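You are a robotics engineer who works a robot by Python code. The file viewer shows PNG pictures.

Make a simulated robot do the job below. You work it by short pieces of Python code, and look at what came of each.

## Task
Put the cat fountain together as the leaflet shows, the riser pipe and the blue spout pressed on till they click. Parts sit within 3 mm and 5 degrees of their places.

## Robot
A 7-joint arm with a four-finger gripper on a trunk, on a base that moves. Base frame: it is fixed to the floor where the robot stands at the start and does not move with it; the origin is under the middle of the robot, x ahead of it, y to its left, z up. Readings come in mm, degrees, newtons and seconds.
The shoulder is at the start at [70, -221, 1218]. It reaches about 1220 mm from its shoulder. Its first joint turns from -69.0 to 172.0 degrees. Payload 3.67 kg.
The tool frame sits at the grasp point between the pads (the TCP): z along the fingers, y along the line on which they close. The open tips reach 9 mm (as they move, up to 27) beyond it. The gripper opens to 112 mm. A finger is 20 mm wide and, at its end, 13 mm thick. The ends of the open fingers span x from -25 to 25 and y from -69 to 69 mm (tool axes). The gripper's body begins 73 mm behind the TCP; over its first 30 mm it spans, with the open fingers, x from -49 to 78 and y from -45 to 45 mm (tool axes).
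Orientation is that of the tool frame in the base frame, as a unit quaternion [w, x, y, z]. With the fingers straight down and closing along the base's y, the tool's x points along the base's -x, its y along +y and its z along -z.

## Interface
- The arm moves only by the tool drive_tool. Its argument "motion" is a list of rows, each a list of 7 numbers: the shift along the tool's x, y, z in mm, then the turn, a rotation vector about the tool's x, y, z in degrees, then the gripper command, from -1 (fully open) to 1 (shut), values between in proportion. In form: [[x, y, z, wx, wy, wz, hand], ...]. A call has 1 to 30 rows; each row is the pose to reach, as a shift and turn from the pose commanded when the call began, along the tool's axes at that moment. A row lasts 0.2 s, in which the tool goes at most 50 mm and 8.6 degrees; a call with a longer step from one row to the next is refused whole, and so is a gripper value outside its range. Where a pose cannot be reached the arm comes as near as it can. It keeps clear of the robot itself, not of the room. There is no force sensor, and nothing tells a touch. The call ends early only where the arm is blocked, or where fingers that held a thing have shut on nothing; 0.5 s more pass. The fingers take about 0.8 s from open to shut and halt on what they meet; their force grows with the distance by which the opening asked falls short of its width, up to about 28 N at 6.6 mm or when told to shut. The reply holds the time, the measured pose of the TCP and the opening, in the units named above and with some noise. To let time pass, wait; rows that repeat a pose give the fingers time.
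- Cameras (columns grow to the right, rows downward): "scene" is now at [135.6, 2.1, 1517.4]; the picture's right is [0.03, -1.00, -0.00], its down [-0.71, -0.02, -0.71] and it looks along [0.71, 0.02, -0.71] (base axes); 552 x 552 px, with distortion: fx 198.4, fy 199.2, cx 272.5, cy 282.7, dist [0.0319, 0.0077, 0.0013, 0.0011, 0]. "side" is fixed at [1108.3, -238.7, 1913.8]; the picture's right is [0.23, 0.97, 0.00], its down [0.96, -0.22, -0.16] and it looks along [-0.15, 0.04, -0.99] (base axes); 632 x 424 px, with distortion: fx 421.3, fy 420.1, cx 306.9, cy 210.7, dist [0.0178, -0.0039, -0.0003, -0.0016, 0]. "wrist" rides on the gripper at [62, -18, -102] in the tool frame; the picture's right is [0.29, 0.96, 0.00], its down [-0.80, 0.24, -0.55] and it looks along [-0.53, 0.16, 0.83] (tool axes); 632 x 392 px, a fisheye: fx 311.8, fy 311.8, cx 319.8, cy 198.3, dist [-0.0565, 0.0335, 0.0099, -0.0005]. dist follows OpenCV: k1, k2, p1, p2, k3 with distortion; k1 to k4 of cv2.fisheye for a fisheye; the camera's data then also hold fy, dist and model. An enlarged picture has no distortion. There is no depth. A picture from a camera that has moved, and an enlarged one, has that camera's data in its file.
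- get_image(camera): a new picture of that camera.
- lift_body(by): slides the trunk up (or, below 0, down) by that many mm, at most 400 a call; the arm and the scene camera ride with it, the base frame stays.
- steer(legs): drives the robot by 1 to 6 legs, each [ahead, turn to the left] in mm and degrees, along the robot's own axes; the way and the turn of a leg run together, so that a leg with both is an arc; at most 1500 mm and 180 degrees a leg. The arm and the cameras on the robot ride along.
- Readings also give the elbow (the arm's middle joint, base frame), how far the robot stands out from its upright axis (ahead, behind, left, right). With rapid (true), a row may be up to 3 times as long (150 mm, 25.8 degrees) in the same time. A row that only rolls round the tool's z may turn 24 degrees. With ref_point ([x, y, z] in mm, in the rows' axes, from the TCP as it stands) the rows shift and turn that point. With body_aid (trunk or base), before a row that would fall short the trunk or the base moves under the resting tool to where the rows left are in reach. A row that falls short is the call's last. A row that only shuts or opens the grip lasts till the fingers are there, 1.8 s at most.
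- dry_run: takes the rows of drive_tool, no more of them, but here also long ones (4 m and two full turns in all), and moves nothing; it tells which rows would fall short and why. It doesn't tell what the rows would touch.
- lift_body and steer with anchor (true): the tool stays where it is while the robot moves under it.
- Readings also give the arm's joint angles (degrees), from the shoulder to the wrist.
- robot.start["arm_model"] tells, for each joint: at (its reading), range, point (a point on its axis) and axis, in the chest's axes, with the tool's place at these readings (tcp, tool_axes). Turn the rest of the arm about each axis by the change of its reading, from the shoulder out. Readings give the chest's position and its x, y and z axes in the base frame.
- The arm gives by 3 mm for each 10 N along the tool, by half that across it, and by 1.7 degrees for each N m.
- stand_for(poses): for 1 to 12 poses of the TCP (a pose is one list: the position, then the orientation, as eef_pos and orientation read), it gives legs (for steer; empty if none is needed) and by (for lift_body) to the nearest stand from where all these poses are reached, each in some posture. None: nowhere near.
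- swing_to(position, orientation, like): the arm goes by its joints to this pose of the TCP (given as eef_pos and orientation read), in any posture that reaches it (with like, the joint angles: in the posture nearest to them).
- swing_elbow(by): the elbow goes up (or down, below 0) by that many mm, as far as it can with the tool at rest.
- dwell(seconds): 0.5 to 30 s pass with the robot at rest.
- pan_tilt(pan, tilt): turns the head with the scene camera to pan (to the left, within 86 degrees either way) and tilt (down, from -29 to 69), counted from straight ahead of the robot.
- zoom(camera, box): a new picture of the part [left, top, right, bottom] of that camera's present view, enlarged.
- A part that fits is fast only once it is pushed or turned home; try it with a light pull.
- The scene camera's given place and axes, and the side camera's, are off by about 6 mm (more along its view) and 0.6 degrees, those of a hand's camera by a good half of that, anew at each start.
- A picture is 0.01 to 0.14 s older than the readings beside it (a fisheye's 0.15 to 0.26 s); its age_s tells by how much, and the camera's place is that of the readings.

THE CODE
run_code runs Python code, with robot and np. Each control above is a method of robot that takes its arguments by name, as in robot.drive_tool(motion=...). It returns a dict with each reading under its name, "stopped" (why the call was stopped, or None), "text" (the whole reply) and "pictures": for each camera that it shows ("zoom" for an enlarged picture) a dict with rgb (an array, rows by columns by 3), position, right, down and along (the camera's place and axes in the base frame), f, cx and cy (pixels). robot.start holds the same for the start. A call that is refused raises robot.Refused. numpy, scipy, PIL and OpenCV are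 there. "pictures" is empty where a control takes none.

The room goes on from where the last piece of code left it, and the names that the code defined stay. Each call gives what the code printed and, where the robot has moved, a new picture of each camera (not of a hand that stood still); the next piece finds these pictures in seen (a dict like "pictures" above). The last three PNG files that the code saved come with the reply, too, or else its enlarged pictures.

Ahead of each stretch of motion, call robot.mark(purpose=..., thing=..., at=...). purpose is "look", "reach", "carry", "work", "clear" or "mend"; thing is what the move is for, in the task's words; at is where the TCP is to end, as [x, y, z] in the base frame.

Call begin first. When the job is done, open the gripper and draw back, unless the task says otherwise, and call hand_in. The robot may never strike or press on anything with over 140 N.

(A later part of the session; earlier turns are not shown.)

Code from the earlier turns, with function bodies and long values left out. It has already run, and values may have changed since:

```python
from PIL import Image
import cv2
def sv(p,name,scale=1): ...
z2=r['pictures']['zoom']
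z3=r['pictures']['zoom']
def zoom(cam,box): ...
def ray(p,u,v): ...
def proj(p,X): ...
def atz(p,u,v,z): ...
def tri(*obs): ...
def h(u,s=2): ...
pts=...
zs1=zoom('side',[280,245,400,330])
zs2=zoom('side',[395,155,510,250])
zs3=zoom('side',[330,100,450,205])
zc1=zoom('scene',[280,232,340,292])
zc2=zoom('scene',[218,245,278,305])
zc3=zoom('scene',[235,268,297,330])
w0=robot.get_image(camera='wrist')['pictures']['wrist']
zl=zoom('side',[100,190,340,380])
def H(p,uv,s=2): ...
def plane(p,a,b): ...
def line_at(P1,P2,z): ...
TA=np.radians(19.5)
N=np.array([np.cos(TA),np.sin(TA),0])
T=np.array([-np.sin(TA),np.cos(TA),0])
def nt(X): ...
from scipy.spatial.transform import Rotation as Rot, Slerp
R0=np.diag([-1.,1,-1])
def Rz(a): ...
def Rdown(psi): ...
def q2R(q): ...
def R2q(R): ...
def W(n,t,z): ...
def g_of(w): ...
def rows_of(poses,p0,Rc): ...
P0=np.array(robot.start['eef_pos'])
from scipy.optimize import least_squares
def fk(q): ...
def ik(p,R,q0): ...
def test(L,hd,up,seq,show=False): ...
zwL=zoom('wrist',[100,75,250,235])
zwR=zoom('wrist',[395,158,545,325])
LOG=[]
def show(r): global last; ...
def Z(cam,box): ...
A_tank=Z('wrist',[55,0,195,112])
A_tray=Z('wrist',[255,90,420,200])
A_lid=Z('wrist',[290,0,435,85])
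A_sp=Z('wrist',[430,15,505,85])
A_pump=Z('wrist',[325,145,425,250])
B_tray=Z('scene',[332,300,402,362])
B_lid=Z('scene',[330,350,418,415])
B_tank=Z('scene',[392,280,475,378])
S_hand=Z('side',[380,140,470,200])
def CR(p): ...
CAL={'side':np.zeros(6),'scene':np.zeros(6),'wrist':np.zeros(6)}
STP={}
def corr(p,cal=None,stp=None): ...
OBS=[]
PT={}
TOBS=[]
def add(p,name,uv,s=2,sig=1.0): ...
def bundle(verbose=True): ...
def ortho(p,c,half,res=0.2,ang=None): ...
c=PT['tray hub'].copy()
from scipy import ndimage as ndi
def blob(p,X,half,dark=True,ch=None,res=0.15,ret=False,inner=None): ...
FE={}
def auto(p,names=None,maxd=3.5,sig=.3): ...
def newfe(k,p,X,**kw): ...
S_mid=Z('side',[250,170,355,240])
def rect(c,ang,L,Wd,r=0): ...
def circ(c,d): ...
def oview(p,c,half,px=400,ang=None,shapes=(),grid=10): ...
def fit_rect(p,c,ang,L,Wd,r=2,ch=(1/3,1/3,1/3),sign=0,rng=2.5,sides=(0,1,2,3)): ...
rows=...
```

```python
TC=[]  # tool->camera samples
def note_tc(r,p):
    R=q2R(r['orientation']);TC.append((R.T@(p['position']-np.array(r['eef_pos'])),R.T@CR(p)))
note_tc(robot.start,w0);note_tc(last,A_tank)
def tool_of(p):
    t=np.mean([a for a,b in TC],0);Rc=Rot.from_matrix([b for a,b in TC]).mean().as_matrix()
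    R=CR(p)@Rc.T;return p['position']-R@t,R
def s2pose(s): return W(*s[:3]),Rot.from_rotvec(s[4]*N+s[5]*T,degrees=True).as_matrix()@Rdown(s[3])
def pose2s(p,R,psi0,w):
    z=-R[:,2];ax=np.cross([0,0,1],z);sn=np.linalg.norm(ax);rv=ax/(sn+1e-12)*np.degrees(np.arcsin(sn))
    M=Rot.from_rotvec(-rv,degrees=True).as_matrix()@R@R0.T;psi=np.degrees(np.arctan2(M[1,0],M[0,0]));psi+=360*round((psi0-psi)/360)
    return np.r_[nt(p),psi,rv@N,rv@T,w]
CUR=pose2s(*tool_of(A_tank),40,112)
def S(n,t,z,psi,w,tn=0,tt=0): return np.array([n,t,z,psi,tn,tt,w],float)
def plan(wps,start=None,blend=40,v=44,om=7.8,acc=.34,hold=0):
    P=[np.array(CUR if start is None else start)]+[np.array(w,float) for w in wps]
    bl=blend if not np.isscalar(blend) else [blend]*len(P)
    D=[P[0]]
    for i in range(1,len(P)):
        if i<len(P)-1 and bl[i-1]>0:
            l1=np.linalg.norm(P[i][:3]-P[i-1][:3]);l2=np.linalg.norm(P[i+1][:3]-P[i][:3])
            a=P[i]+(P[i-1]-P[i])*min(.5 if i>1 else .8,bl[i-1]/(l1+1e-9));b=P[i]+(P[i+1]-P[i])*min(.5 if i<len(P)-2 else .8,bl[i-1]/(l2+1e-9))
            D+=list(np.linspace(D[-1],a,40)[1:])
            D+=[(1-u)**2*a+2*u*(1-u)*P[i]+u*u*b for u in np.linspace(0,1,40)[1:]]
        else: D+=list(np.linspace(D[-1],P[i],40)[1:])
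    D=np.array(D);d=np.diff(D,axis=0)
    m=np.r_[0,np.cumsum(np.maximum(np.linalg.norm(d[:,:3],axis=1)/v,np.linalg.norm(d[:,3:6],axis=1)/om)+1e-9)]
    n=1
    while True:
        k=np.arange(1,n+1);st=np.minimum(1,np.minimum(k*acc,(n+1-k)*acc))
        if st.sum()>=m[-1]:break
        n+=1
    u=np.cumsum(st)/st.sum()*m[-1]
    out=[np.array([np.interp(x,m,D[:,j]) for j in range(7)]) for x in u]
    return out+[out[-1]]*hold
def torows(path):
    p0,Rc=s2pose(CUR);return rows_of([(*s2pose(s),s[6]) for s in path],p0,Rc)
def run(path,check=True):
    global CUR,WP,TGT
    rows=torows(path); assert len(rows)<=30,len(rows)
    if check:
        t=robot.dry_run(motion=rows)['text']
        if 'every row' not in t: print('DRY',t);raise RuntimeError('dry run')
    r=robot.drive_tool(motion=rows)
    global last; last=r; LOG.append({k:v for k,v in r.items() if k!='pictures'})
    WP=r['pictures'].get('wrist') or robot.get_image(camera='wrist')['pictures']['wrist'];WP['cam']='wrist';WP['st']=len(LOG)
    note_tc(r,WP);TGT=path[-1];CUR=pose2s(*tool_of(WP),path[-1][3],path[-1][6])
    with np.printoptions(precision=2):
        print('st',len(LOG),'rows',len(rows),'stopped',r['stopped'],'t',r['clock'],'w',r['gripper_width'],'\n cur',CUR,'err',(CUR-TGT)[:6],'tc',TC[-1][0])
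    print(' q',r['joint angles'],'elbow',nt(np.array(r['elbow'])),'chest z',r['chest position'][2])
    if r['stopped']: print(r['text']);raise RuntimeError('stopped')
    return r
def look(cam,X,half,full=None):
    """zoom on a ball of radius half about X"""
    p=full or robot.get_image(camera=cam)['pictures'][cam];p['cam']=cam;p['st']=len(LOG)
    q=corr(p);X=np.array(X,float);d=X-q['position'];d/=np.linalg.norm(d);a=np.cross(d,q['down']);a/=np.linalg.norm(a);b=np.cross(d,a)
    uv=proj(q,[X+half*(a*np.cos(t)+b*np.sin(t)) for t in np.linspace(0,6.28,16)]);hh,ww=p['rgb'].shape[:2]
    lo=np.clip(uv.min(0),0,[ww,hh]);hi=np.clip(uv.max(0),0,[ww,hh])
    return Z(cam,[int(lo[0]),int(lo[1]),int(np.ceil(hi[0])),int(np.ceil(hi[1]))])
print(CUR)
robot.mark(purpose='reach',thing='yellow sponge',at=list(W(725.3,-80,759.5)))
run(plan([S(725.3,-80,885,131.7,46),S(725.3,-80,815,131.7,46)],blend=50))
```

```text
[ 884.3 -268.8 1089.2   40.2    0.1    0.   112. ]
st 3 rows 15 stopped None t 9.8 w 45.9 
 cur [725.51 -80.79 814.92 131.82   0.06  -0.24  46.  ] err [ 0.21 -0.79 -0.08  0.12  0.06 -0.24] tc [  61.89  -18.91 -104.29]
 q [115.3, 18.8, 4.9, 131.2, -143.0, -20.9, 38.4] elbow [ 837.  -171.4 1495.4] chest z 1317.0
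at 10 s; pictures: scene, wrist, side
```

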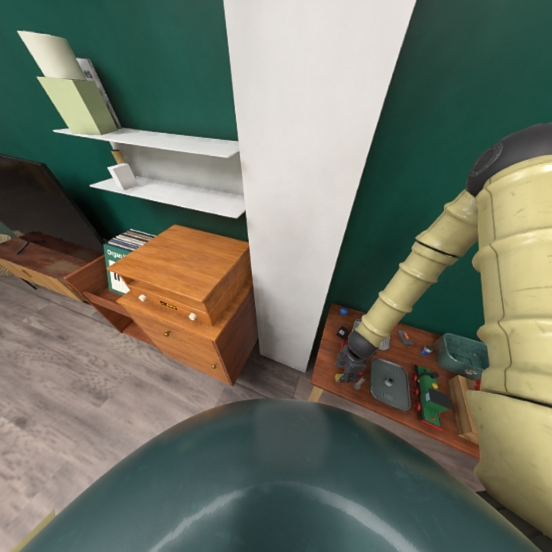

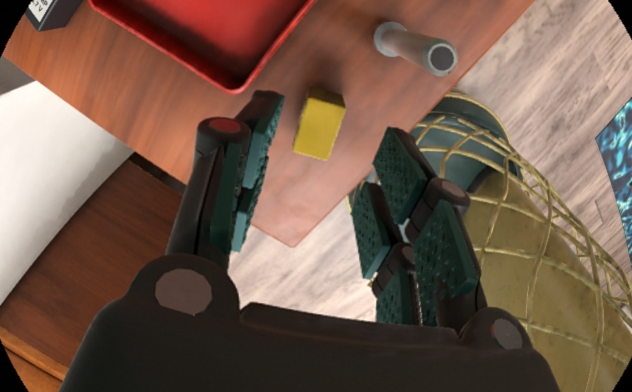

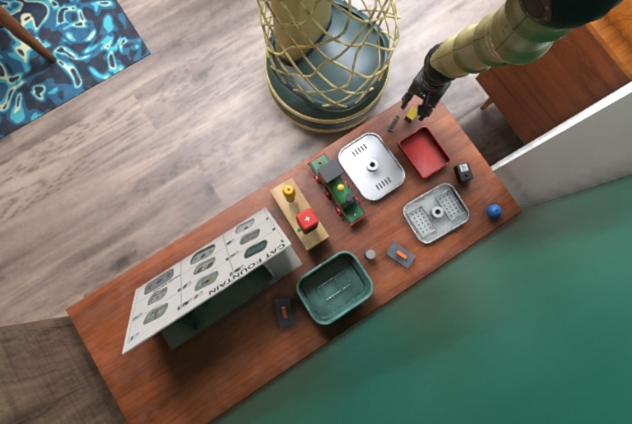

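```python
print(nt(np.array(last['eef_pos'])),last['orientation'])
C_sp=Z('wrist',[240,70,410,200]); C_pipe=Z('wrist',[365,10,470,90]); C_corner=Z('wrist',[220,170,400,290]); C_pump=Z('wrist',[25,0,85,40])
with np.printoptions(precision=4): print(C_sp['position'],WP['position'],seen['wrist']['position'],C_sp['along'],WP['along'])
print(auto(C_pipe))
f=fit_rect(C_sp,W(725.3,-80,750.6),131.7,35,22,ch=(0,1,-1),sign=-1);print('sponge',nt(f[0]),*f[1:])
print(nt(blob(C_pipe,PT['pipe top'],7)),nt(PT['pipe top']))
sv(C_sp,'a.png',2);sv(C_corner,'b.png',2)
C_side=Z('side',[370,60,470,140]);sv(C_side,'c.png',2)
```

```text
[725.1 -80.2 813.4] [-0.001, 0.913, -0.408, 0.001]
[765.4 132.9 917.8] [765.4 132.9 917.8] [765.4 132.9 917.8] [-0.4704  0.2905 -0.8333] [-0.4704  0.2905 -0.8333]
['pipe top']
sponge [726.7 -79.7 750.6] 131.66 34.29 22.06 0.0
[ 727.  -148.3  813. ] [ 725.4 -148.1  813. ]
at 10 s; pictures: a.png, b.png, c.png
```

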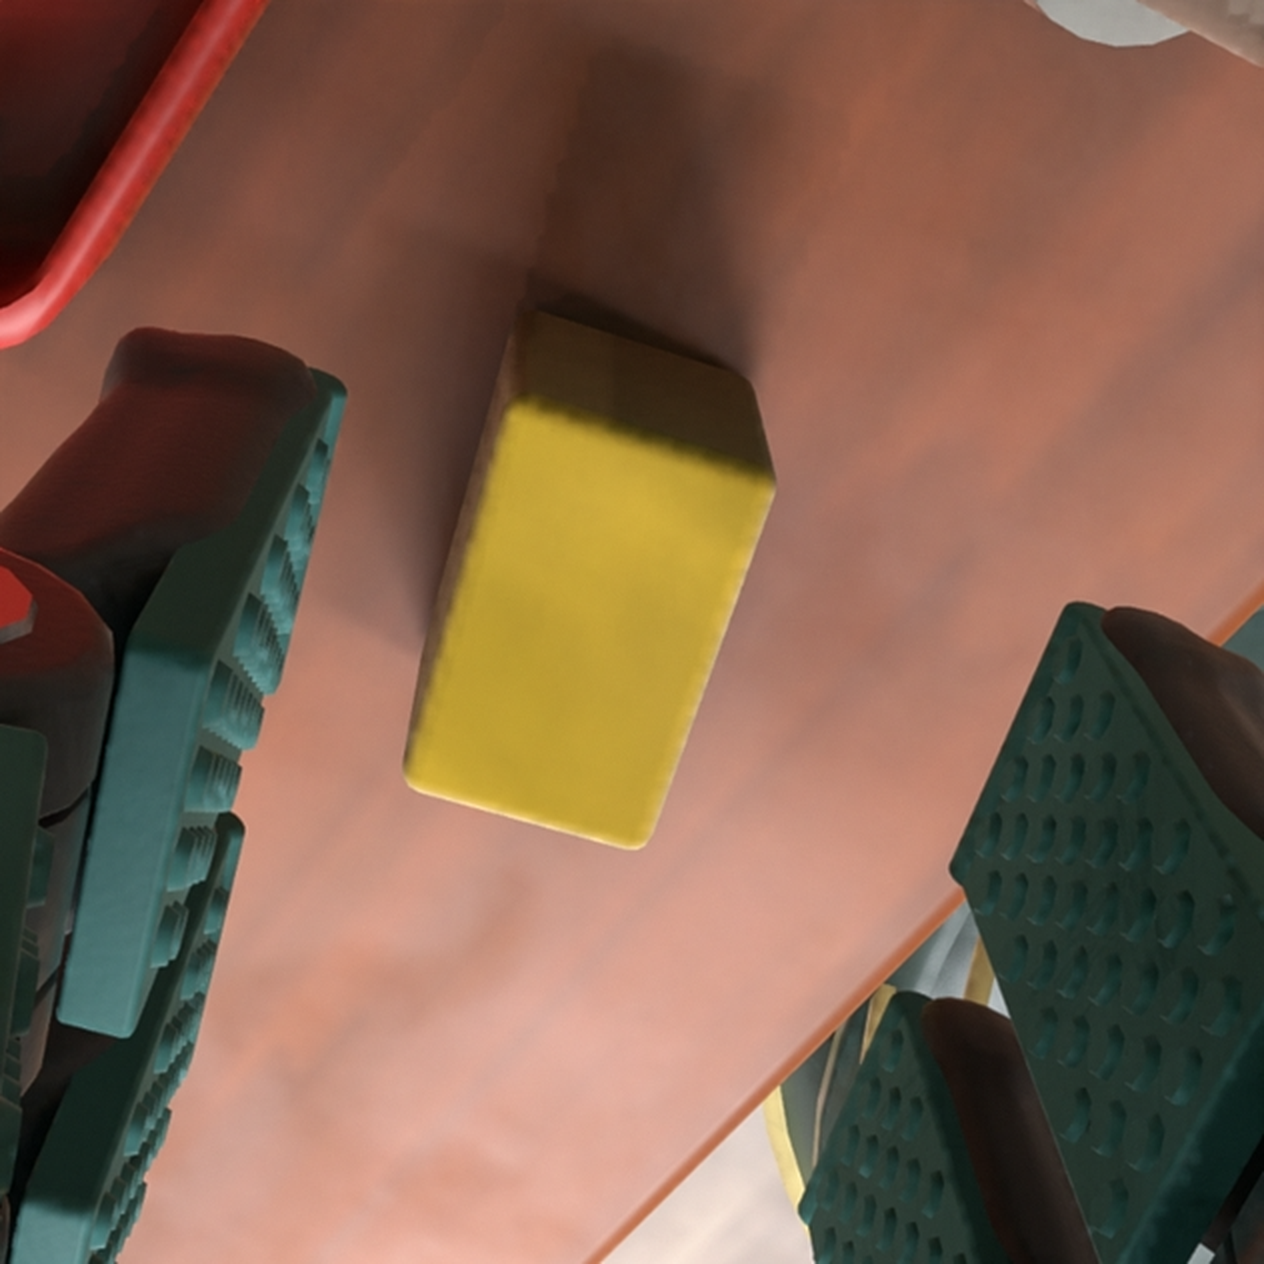

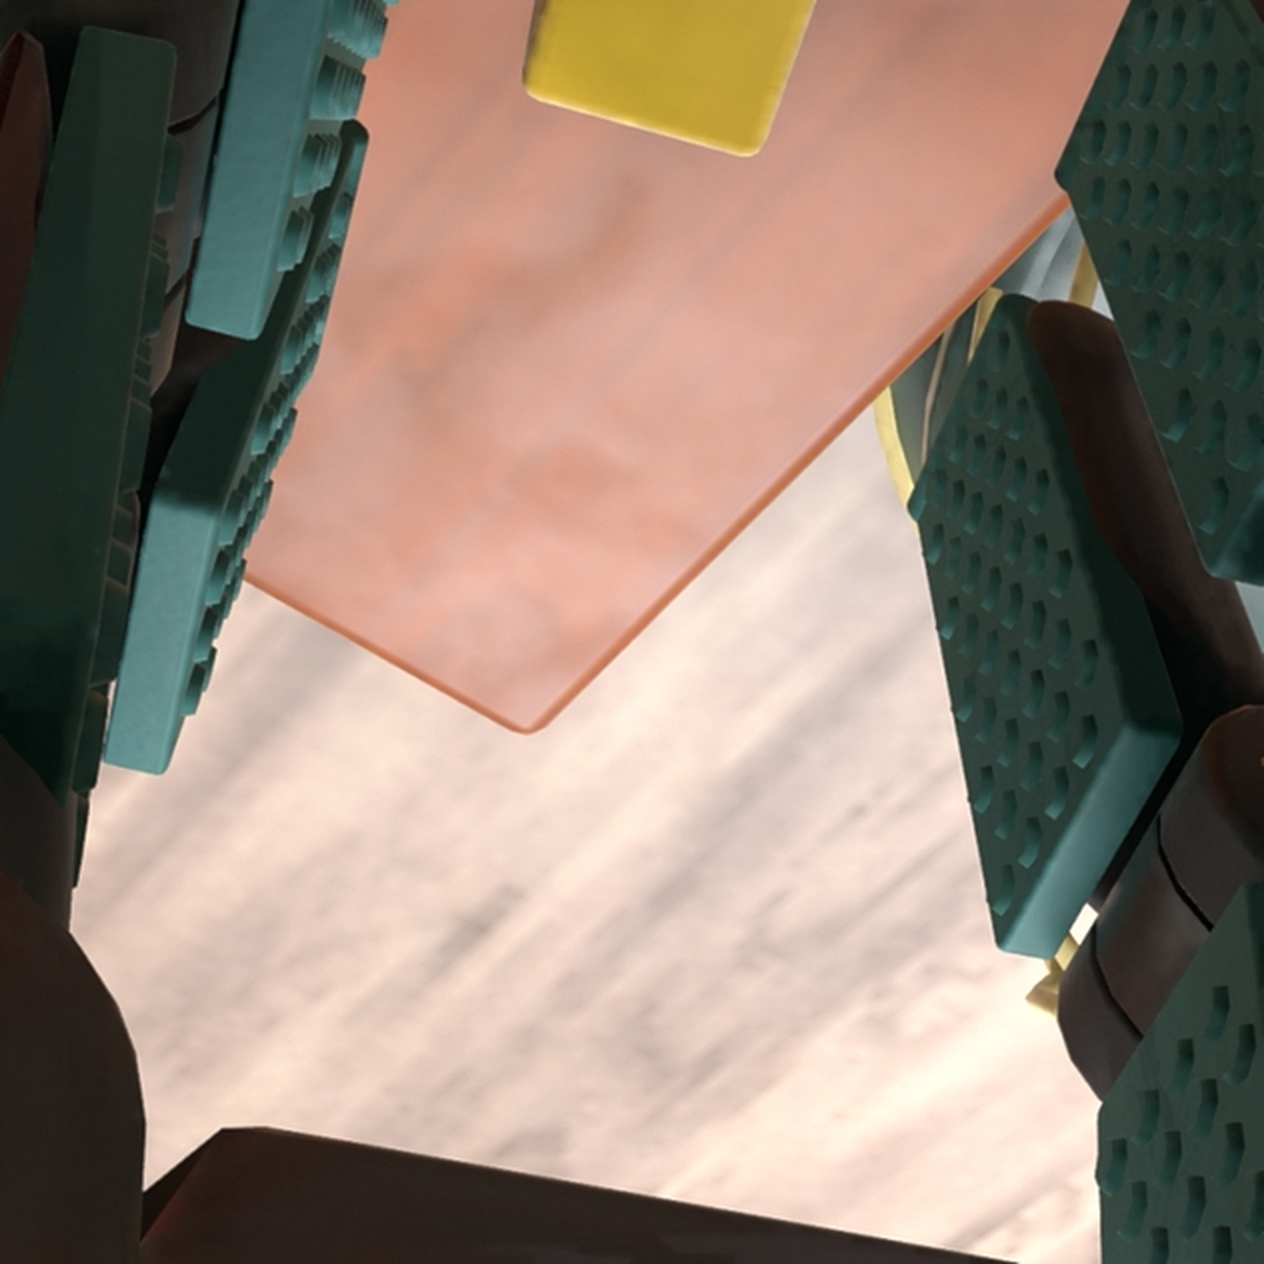

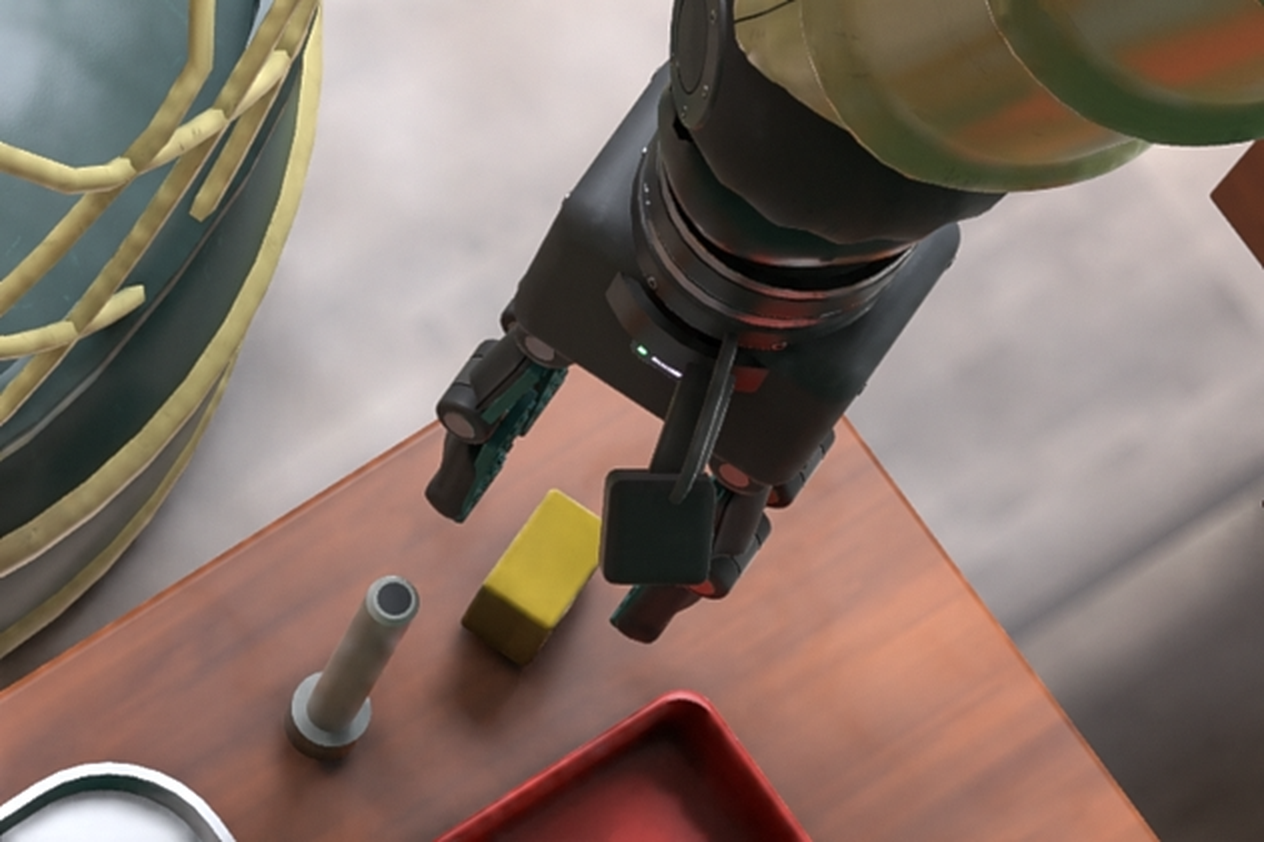

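```python
TCT=np.array([61.6,-18.4,-102.3])
def tool_of(p):
    Rc=Rot.from_matrix([b for a,b in TC]).mean().as_matrix()
    R=CR(p)@Rc.T;return p['position']-R@TCT,R
def t2w(p,x): o,R=tool_of(p);return o+np.array(x,float)@R.T
def w2t(p,X): o,R=tool_of(p);return (np.array(X)-o)@R
def tpt(p,uv,z,s=2,ref=None):
    ref=ref or p
    o,d=ray(corr(p,stp={}),h(uv[0],s),h(uv[1],s));o=w2t(ref,o);d=d@tool_of(ref)[1];return o+d*(z-o[2])/d[2]
TOBS.clear()
for p,y,uvs in ((zwL,-56,[(896,276),(879,586),(871,714),(858,954)]),(zwR,56,[(433,94),(292,318),(226,411),(114,591)])):
    for x,uv in zip((25,5,-5,-25),uvs): TOBS.append((p,t2w(p,[x,y,9]),h(uv[0]),h(uv[1]),4.))
OBS[:]=[o for o in OBS if o[1]!='sponge top']
for p in (zs3,A_sp,C_sp):
    f=fit_rect(p,W(725.5,-80,750.6),131.7,35,22,ch=(0,1,-1),sign=-1);OBS.append((p,'sponge top',*proj(corr(p),f[0])[0],1.0))
bundle()
for k in ('sponge top','pipe top','pk1','pk3','tray hub','table FL'): print(k,nt(PT[k]))
for uv in [(348,385),(245,823),(1069,602),(948,872),(896,992),(798,1212)]: print(tpt(C_sp,uv,26.4))
CUR=pose2s(*tool_of(WP),CUR[3],CUR[6]);print(CUR)
f=fit_rect(C_sp,PT['sponge top'],131.7,35,22,ch=(0,1,-1),sign=-1);print('sponge',nt(f[0]),*f[1:])
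```

```text
side [ 0.01 -5.87  8.02 -0.12  0.17 -0.49] sd [1.47 3.43 1.49 0.16 0.08 0.07]
scene [-4.5   7.78  0.69  0.28 -0.58 -0.39] sd [0.77 1.31 0.93 0.07 0.06 0.06]
wrist [-0.99 -0.64  1.19 -0.17  0.18 -0.13] sd [0.42 0.35 0.49 0.06 0.1  0.07]
('scene', 0) [-0.02  0.07 -0.11 -0.01 -0.01 -0.  ]
('scene', 2) [ 0.01 -0.05  0.11  0.01  0.01  0.  ]
('wrist', 0) [-0.14 -0.05 -0.01  0.   -0.    0.  ]
('wrist', 2) [-0.03  0.05  0.1  -0.    0.   -0.01]
('wrist', 3) [ 0.16 -0.01 -0.09  0.    0.    0.  ]
n 132 rms 0.4368315525889377
sponge top [726.  -78.3 748.1]
pipe top [ 726.4 -147.6  811.8]
pk1 [1002.  -578.4  735. ]
pk3 [1041.3 -494.3  735. ]
tray hub [1002.7 -181.7  747. ]
table FL [669.1  28.5 718.2]
[ 24.7 -23.   26.4]
[ -5.4 -23.   26.4]
[24.9 23.6 26.4]
[ 4.9 23.6 26.4]
[-5.  23.7 26.4]
[-25.2  23.7  26.4]
[725.9 -80.1 815.4 131.8   0.1  -0.2  46. ]
sponge [725.9 -78.3 748.1] 131.67 34.7 22.32 0.0
at 10 s; pictures: none, as the robot has not moved
```

```python
def grip(s,w,n=1): s=np.array(s);s[6]=w;return [s]*n
g=S(726,-79,758.5,131.7,46)
run(plan([g],v=30)+grip(g,14))
D_sp=Z('wrist',[250,90,400,260]);sv(D_sp,'a.png',2)
f=fit_rect(D_sp,W(726,-79,749.3),131.7,35,22,ch=(1,0,-1),sign=-1);print('sponge',nt(f[0]),*f[1:],w2t(D_sp,f[0]))
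```

```text
st 4 rows 5 stopped None t 11.8 w 23.1 
 cur [726.57 -78.98 757.72 131.89  -0.27   0.23  14.  ] err [ 0.57  0.02 -0.78  0.19 -0.27  0.23] tc [  60.67  -17.47 -103.71]
 q [107.9, 20.2, 7.1, 126.2, -144.0, -22.7, 37.6] elbow [ 856.4 -172.7 1433. ] chest z 1317.0
sponge [726.2 -79.1 749.3] 132.09 34.04 21.73 0.1 [-0.1  0.3  8.4]
at 12 s; pictures: scene, wrist, side, a.png
```

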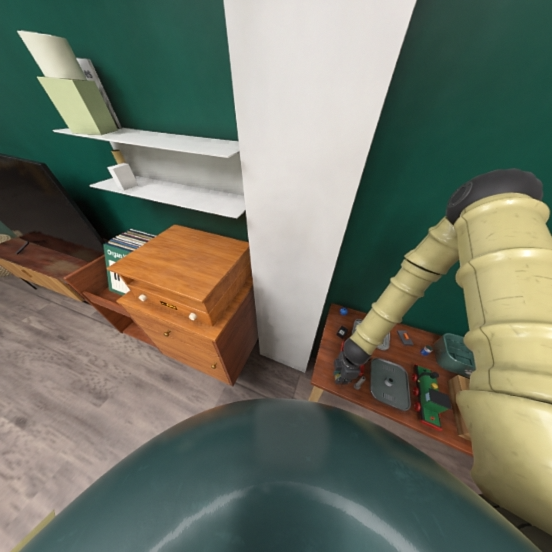

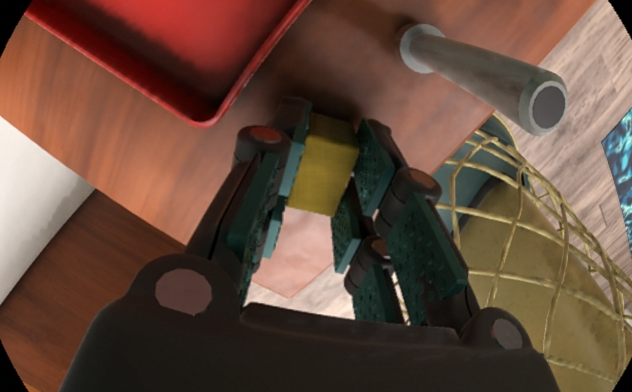

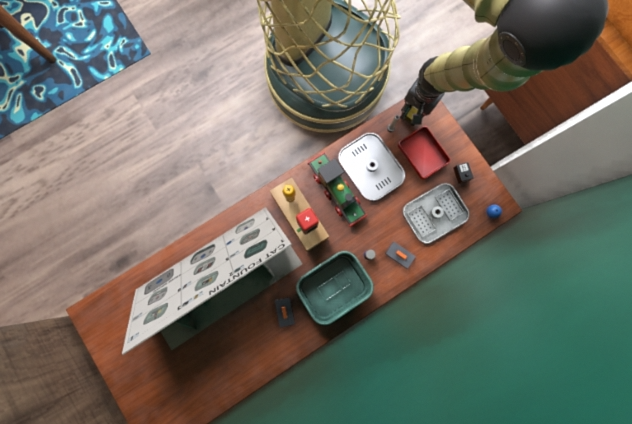

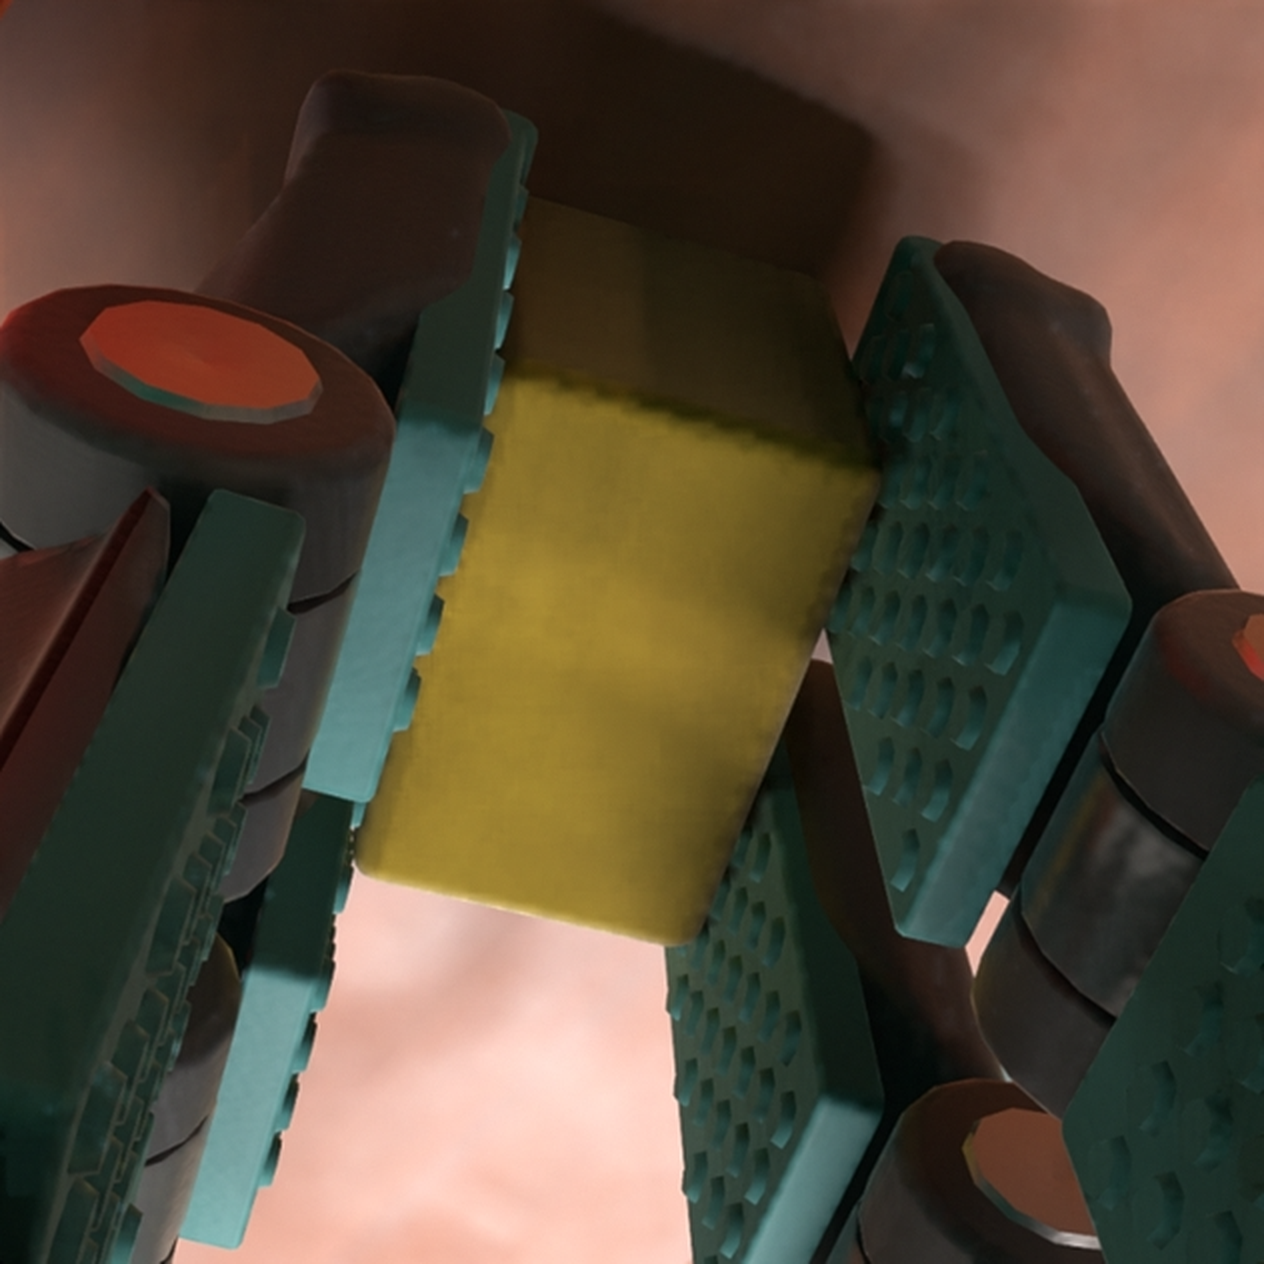

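```python
D_pipe=Z('wrist',[505,60,585,145]);print(auto(D_pipe,sig=1.5))
robot.mark(purpose='carry',thing='yellow sponge',at=list(W(1020.8,-508,767)))
run(plan([S(726,-79,880,131.7,14),S(1005,-340,885,55,14),S(1020.8,-508,880,20.5,14),S(1020.8,-508,815,20.5,14)],blend=[45,100,30,0]))
E_pk=Z('wrist',[140,0,500,300]);sv(E_pk,'a.png',2)
```

```text
['pipe top']
st 5 rows 20 stopped None t 17.0 w 23.1 
 cur [1019.   -509.51  816.27   20.23    0.18    0.18   14.  ] err [-1.8  -1.51  1.27 -0.27  0.18  0.18] tc [  62.26  -17.59 -104.58]
 q [101.2, 21.7, -42.5, 82.7, -114.6, 42.2, 111.6] elbow [ 861.8 -213.4 1382. ] chest z 1317.3
at 17 s; pictures: scene, wrist, side, a.png
```

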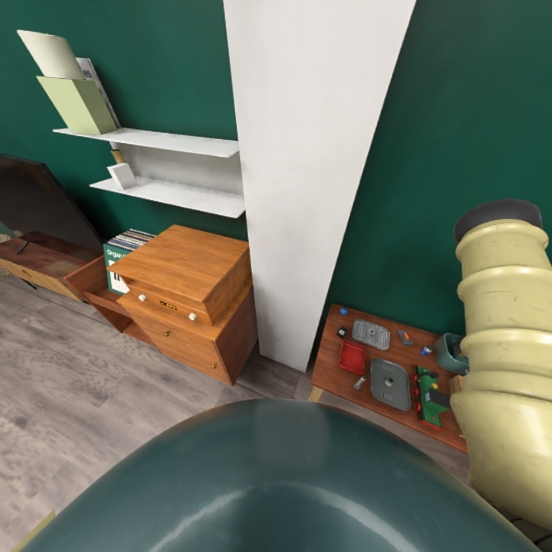

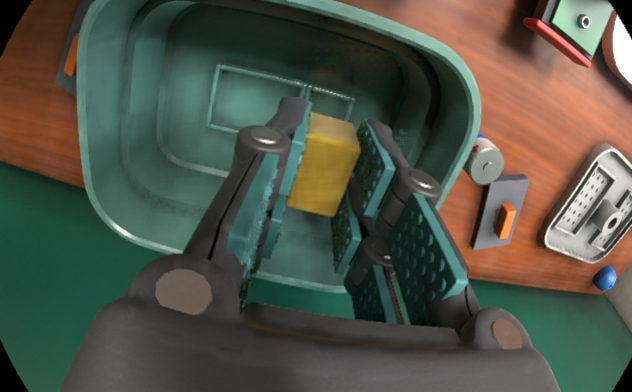

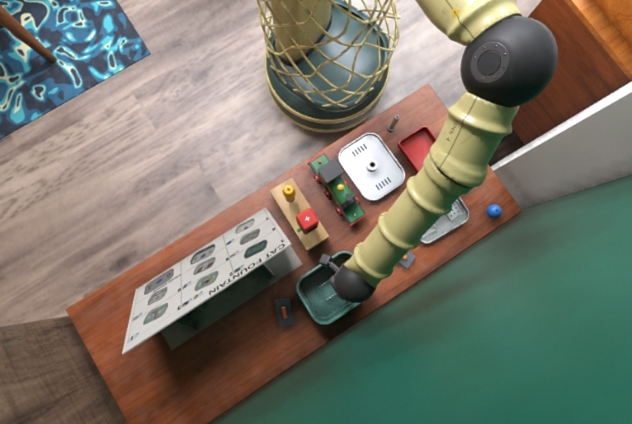

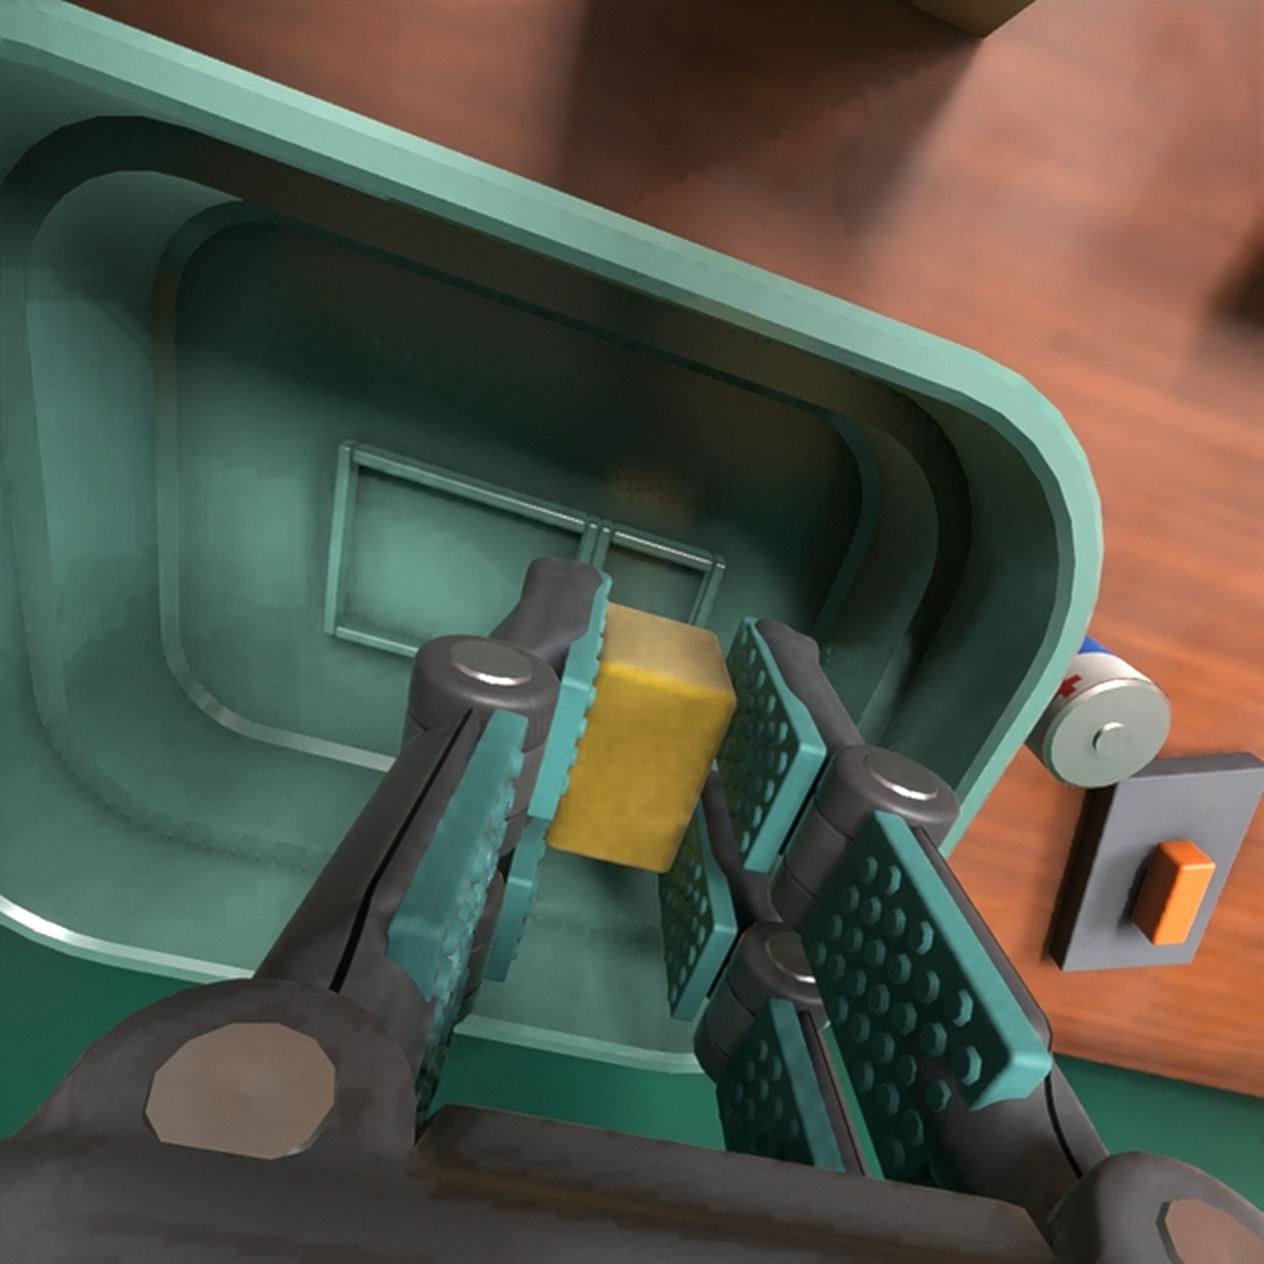

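```python
E2=Z('wrist',[195,50,365,150]);E3=Z('wrist',[460,125,540,255]);E4=Z('wrist',[535,140,625,295]);E5=Z('wrist',[530,0,610,70])
cpk=W(1021,-537,735)
for k,uv in {'pk1':(348,449),'pk2':(718,564),'pk4':(330,630),'pk5':(600,527),'batt':(1114,739),'f1 handle':(1184,896)}.items():
    print(k,nt(atz(corr(E_pk),h(uv[0]),h(uv[1]),PT[k][2]))-nt(PT[k]))
sv(np.vstack([np.hstack([oview(p,cpk,50,600,ang=20.5) for p in ps]) for ps in ((zs1,A_tank),(E2,B_tank))]),'a.png');sv(E2,'b.png',2);sv(E4,'c.png',2)
```

```text
pk1 [-1.1  0.2  0. ]
pk2 [-0.7 -0.3  0. ]
pk4 [-0.2 -0.1  0. ]
pk5 [-0.9  0.   0. ]
batt [-0.3  2.7  0. ]
f1 handle [-3.4 -3.3  0. ]
at 17 s; pictures: a.png, b.png, c.png
```

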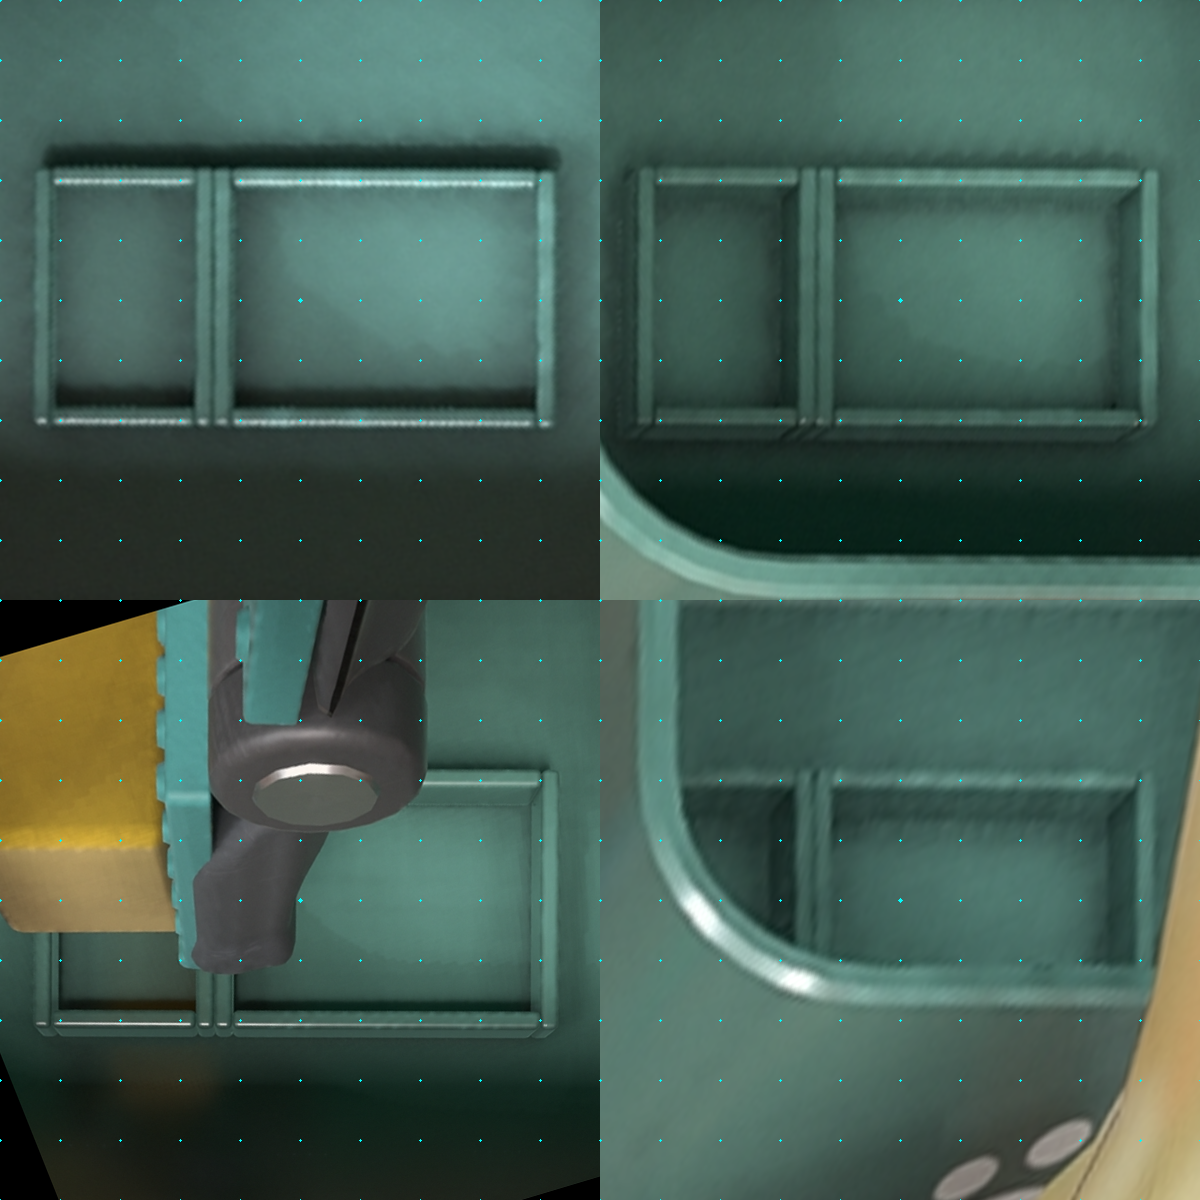

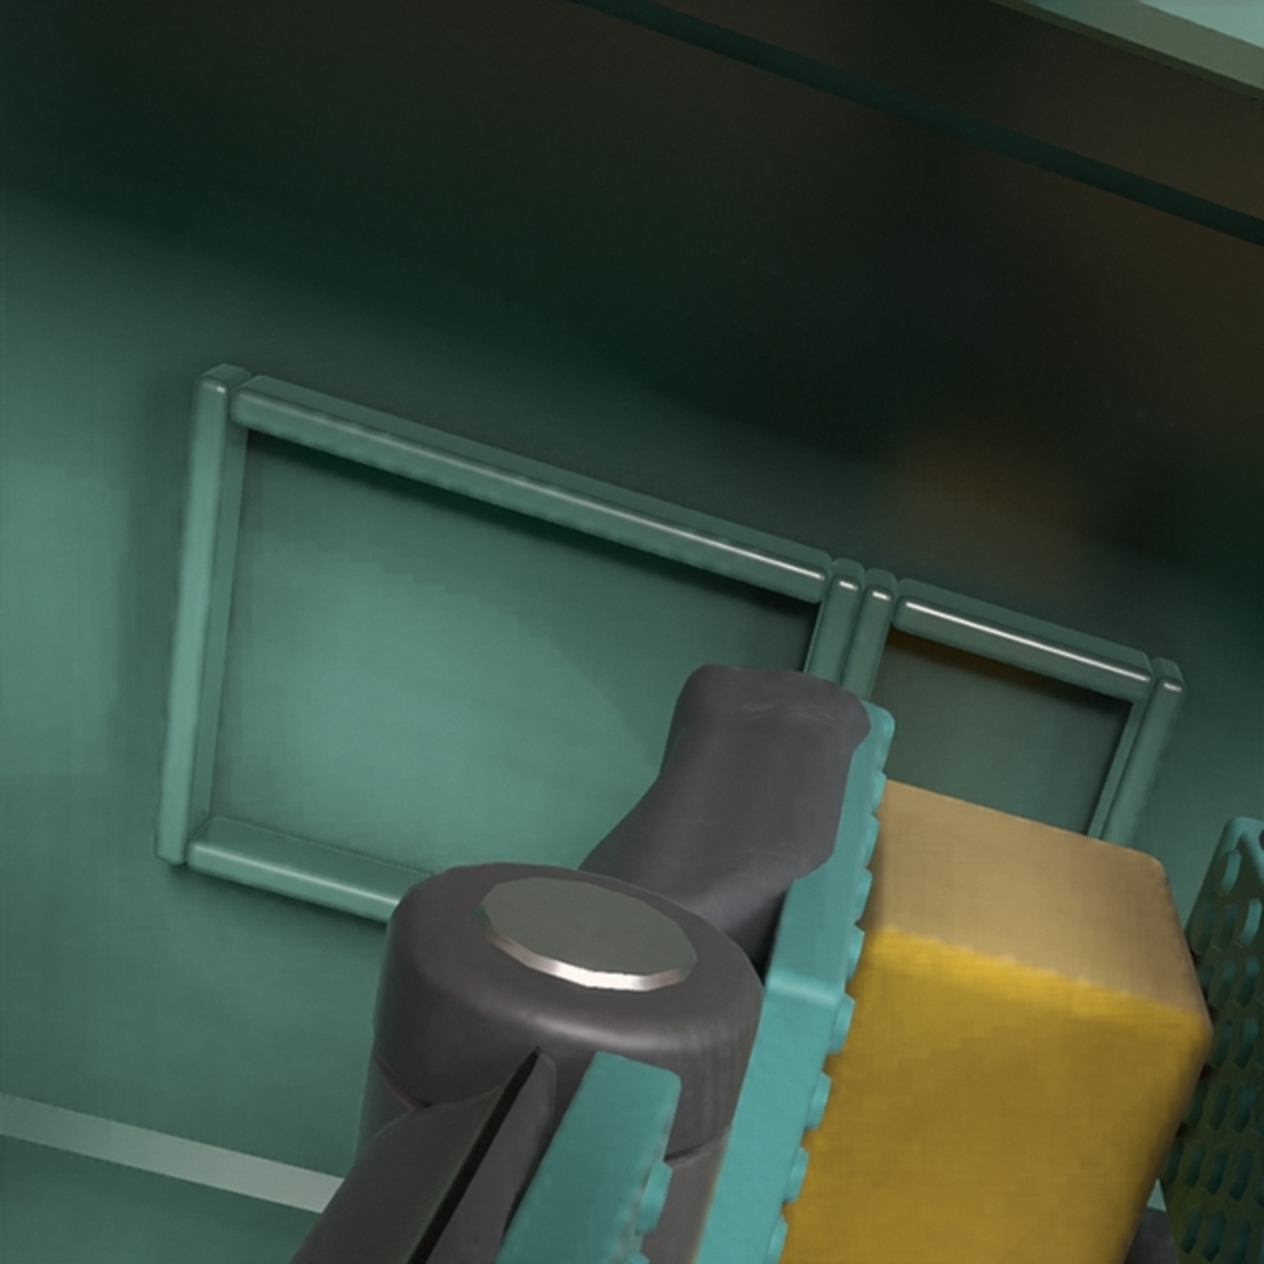

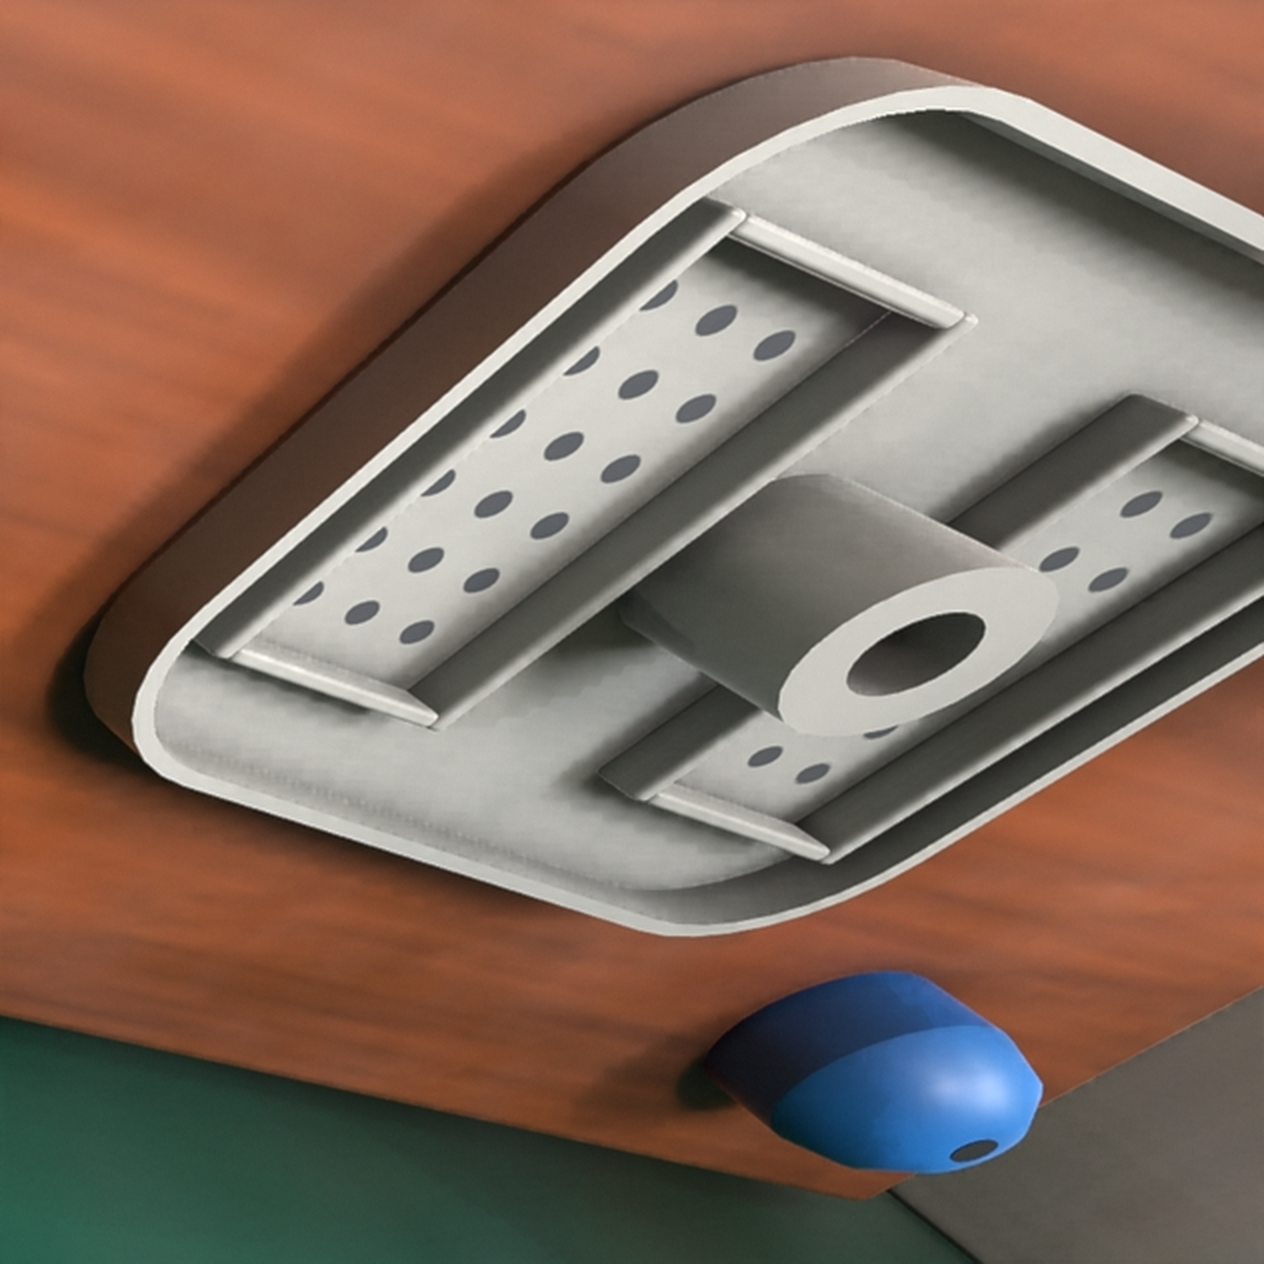

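```python
print(auto(E4,['dot1','dot3','dot5','dot7','tray hub','spout top'],maxd=6,sig=.5))
def opx(c,half,px,uv,ang=None):
    res=2*half/px;m=round(half/res);a=TA if ang is None else np.radians(ang);n_=np.array([np.cos(a),np.sin(a),0]);t_=np.array([-np.sin(a),np.cos(a),0])
    return c-(uv[0]-m)*res*t_-(uv[1]-m)*res*n_
new=[]
for p,d in ((zs1,{'pk1':(546,417),'pk2':(44,416),'pk3':(45,177),'pk4':(547,179),'pk5':(213,416),'pk6':(213,177)}),(A_tank,{'pk1':(549,417),'pk2':(45,416),'pk3':(47,176),'pk4':(550,178),'pk5':(215,416),'pk6':(216,176)}),(E2,{'pk1':(548,419),'pk2':(43,417),'pk4':(550,178),'pk5':(213,418)})):
    for k,uv in d.items(): new.append((p,k,*proj(corr(p),opx(cpk,50,600,uv,20.5))[0],.4 if p is not E2 else 1.))
OBS[:]=[o for o in OBS if not o[1].startswith('pk') and o[1] not in('f1 handle','sponge top','batt')]+new
bundle()
for k in ('pipe top','pk1','pk2','pk3','pk4','pk5','pk6','tray hub','table FL','table BL','dot1'): print(k,nt(PT[k]))
sv(np.vstack([np.hstack([oview(p,cpk,50,600,ang=20.5) for p in ps]) for ps in ((zs1,A_tank),(E2,B_tank))]),'a.png')
E6=Z('wrist',[270,100,375,230])
f=fit_rect(E6,t2w(E6,[0,0,8.6]),20.2,35,22,ch=(1,0,-1),sign=-1);print('sponge',nt(f[0]),*f[1:],w2t(E6,f[0]))
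def draw(p,shapes,name,s=2,col=(255,0,255)):
    im=np.array(Image.fromarray(p['rgb']).resize((p['rgb'].shape[1]*s,p['rgb'].shape[0]*s),Image.LANCZOS))
    for S_ in shapes: cv2.polylines(im,[np.round(((proj(corr(p),S_)+.5)*s-.5)*16).astype(np.int32)],False,col,1,cv2.LINE_AA,4)
    sv(im,name)
draw(E6,[t2w(E6,rect(np.array([0,0,z]),0,35,22)) for z in (8.6,38.6)],'b.png')
```

```text
['dot1', 'dot3', 'dot7', 'tray hub', 'spout top']
side [ 0.41 -6.83  8.3  -0.16  0.15 -0.46] sd [1.4  3.31 1.08 0.16 0.07 0.05]
scene [-4.97  8.21  1.17  0.3  -0.55 -0.39] sd [0.7  1.25 0.76 0.06 0.05 0.05]
wrist [-0.8  -0.52  1.3  -0.16  0.14 -0.1 ] sd [0.25 0.33 0.44 0.06 0.05 0.05]
('scene', 0) [-0.07  0.07 -0.14 -0.01 -0.01  0.  ]
('scene', 2) [ 0.06 -0.06  0.14  0.01  0.01 -0.  ]
('wrist', 0) [-0.2  -0.1  -0.04  0.   -0.01  0.  ]
('wrist', 2) [ 0.03  0.01  0.05  0.    0.02 -0.03]
('wrist', 3) [ 0.03 -0.13 -0.08  0.    0.   -0.  ]
('wrist', 4) [ 0.17  0.22 -0.08 -0.    0.    0.  ]
('wrist', 5) [-0.05  0.01  0.17 -0.01 -0.01  0.02]
n 133 rms 0.40951019495838364
pipe top [ 726.4 -147.5  811.8]
pk1 [1001.8 -578.3  736. ]
pk2 [1000.7 -494.6  736. ]
pk3 [1040.4 -494.2  736. ]
pk4 [1041.6 -577.9  736. ]
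pk5 [1001.  -522.8  736. ]
pk6 [1040.9 -522.2  736. ]
tray hub [1002.7 -181.8  747.1]
table FL [669.2  28.4 718.2]
table BL [1130.4   33.4  718.3]
dot1 [ 973.5 -215.6  724.4]
sponge [1018.6 -508.9  807.7] 20.84 35.27 21.14 0.04 [0.3 0.6 8.6]
at 17 s; pictures: a.png, b.png
```

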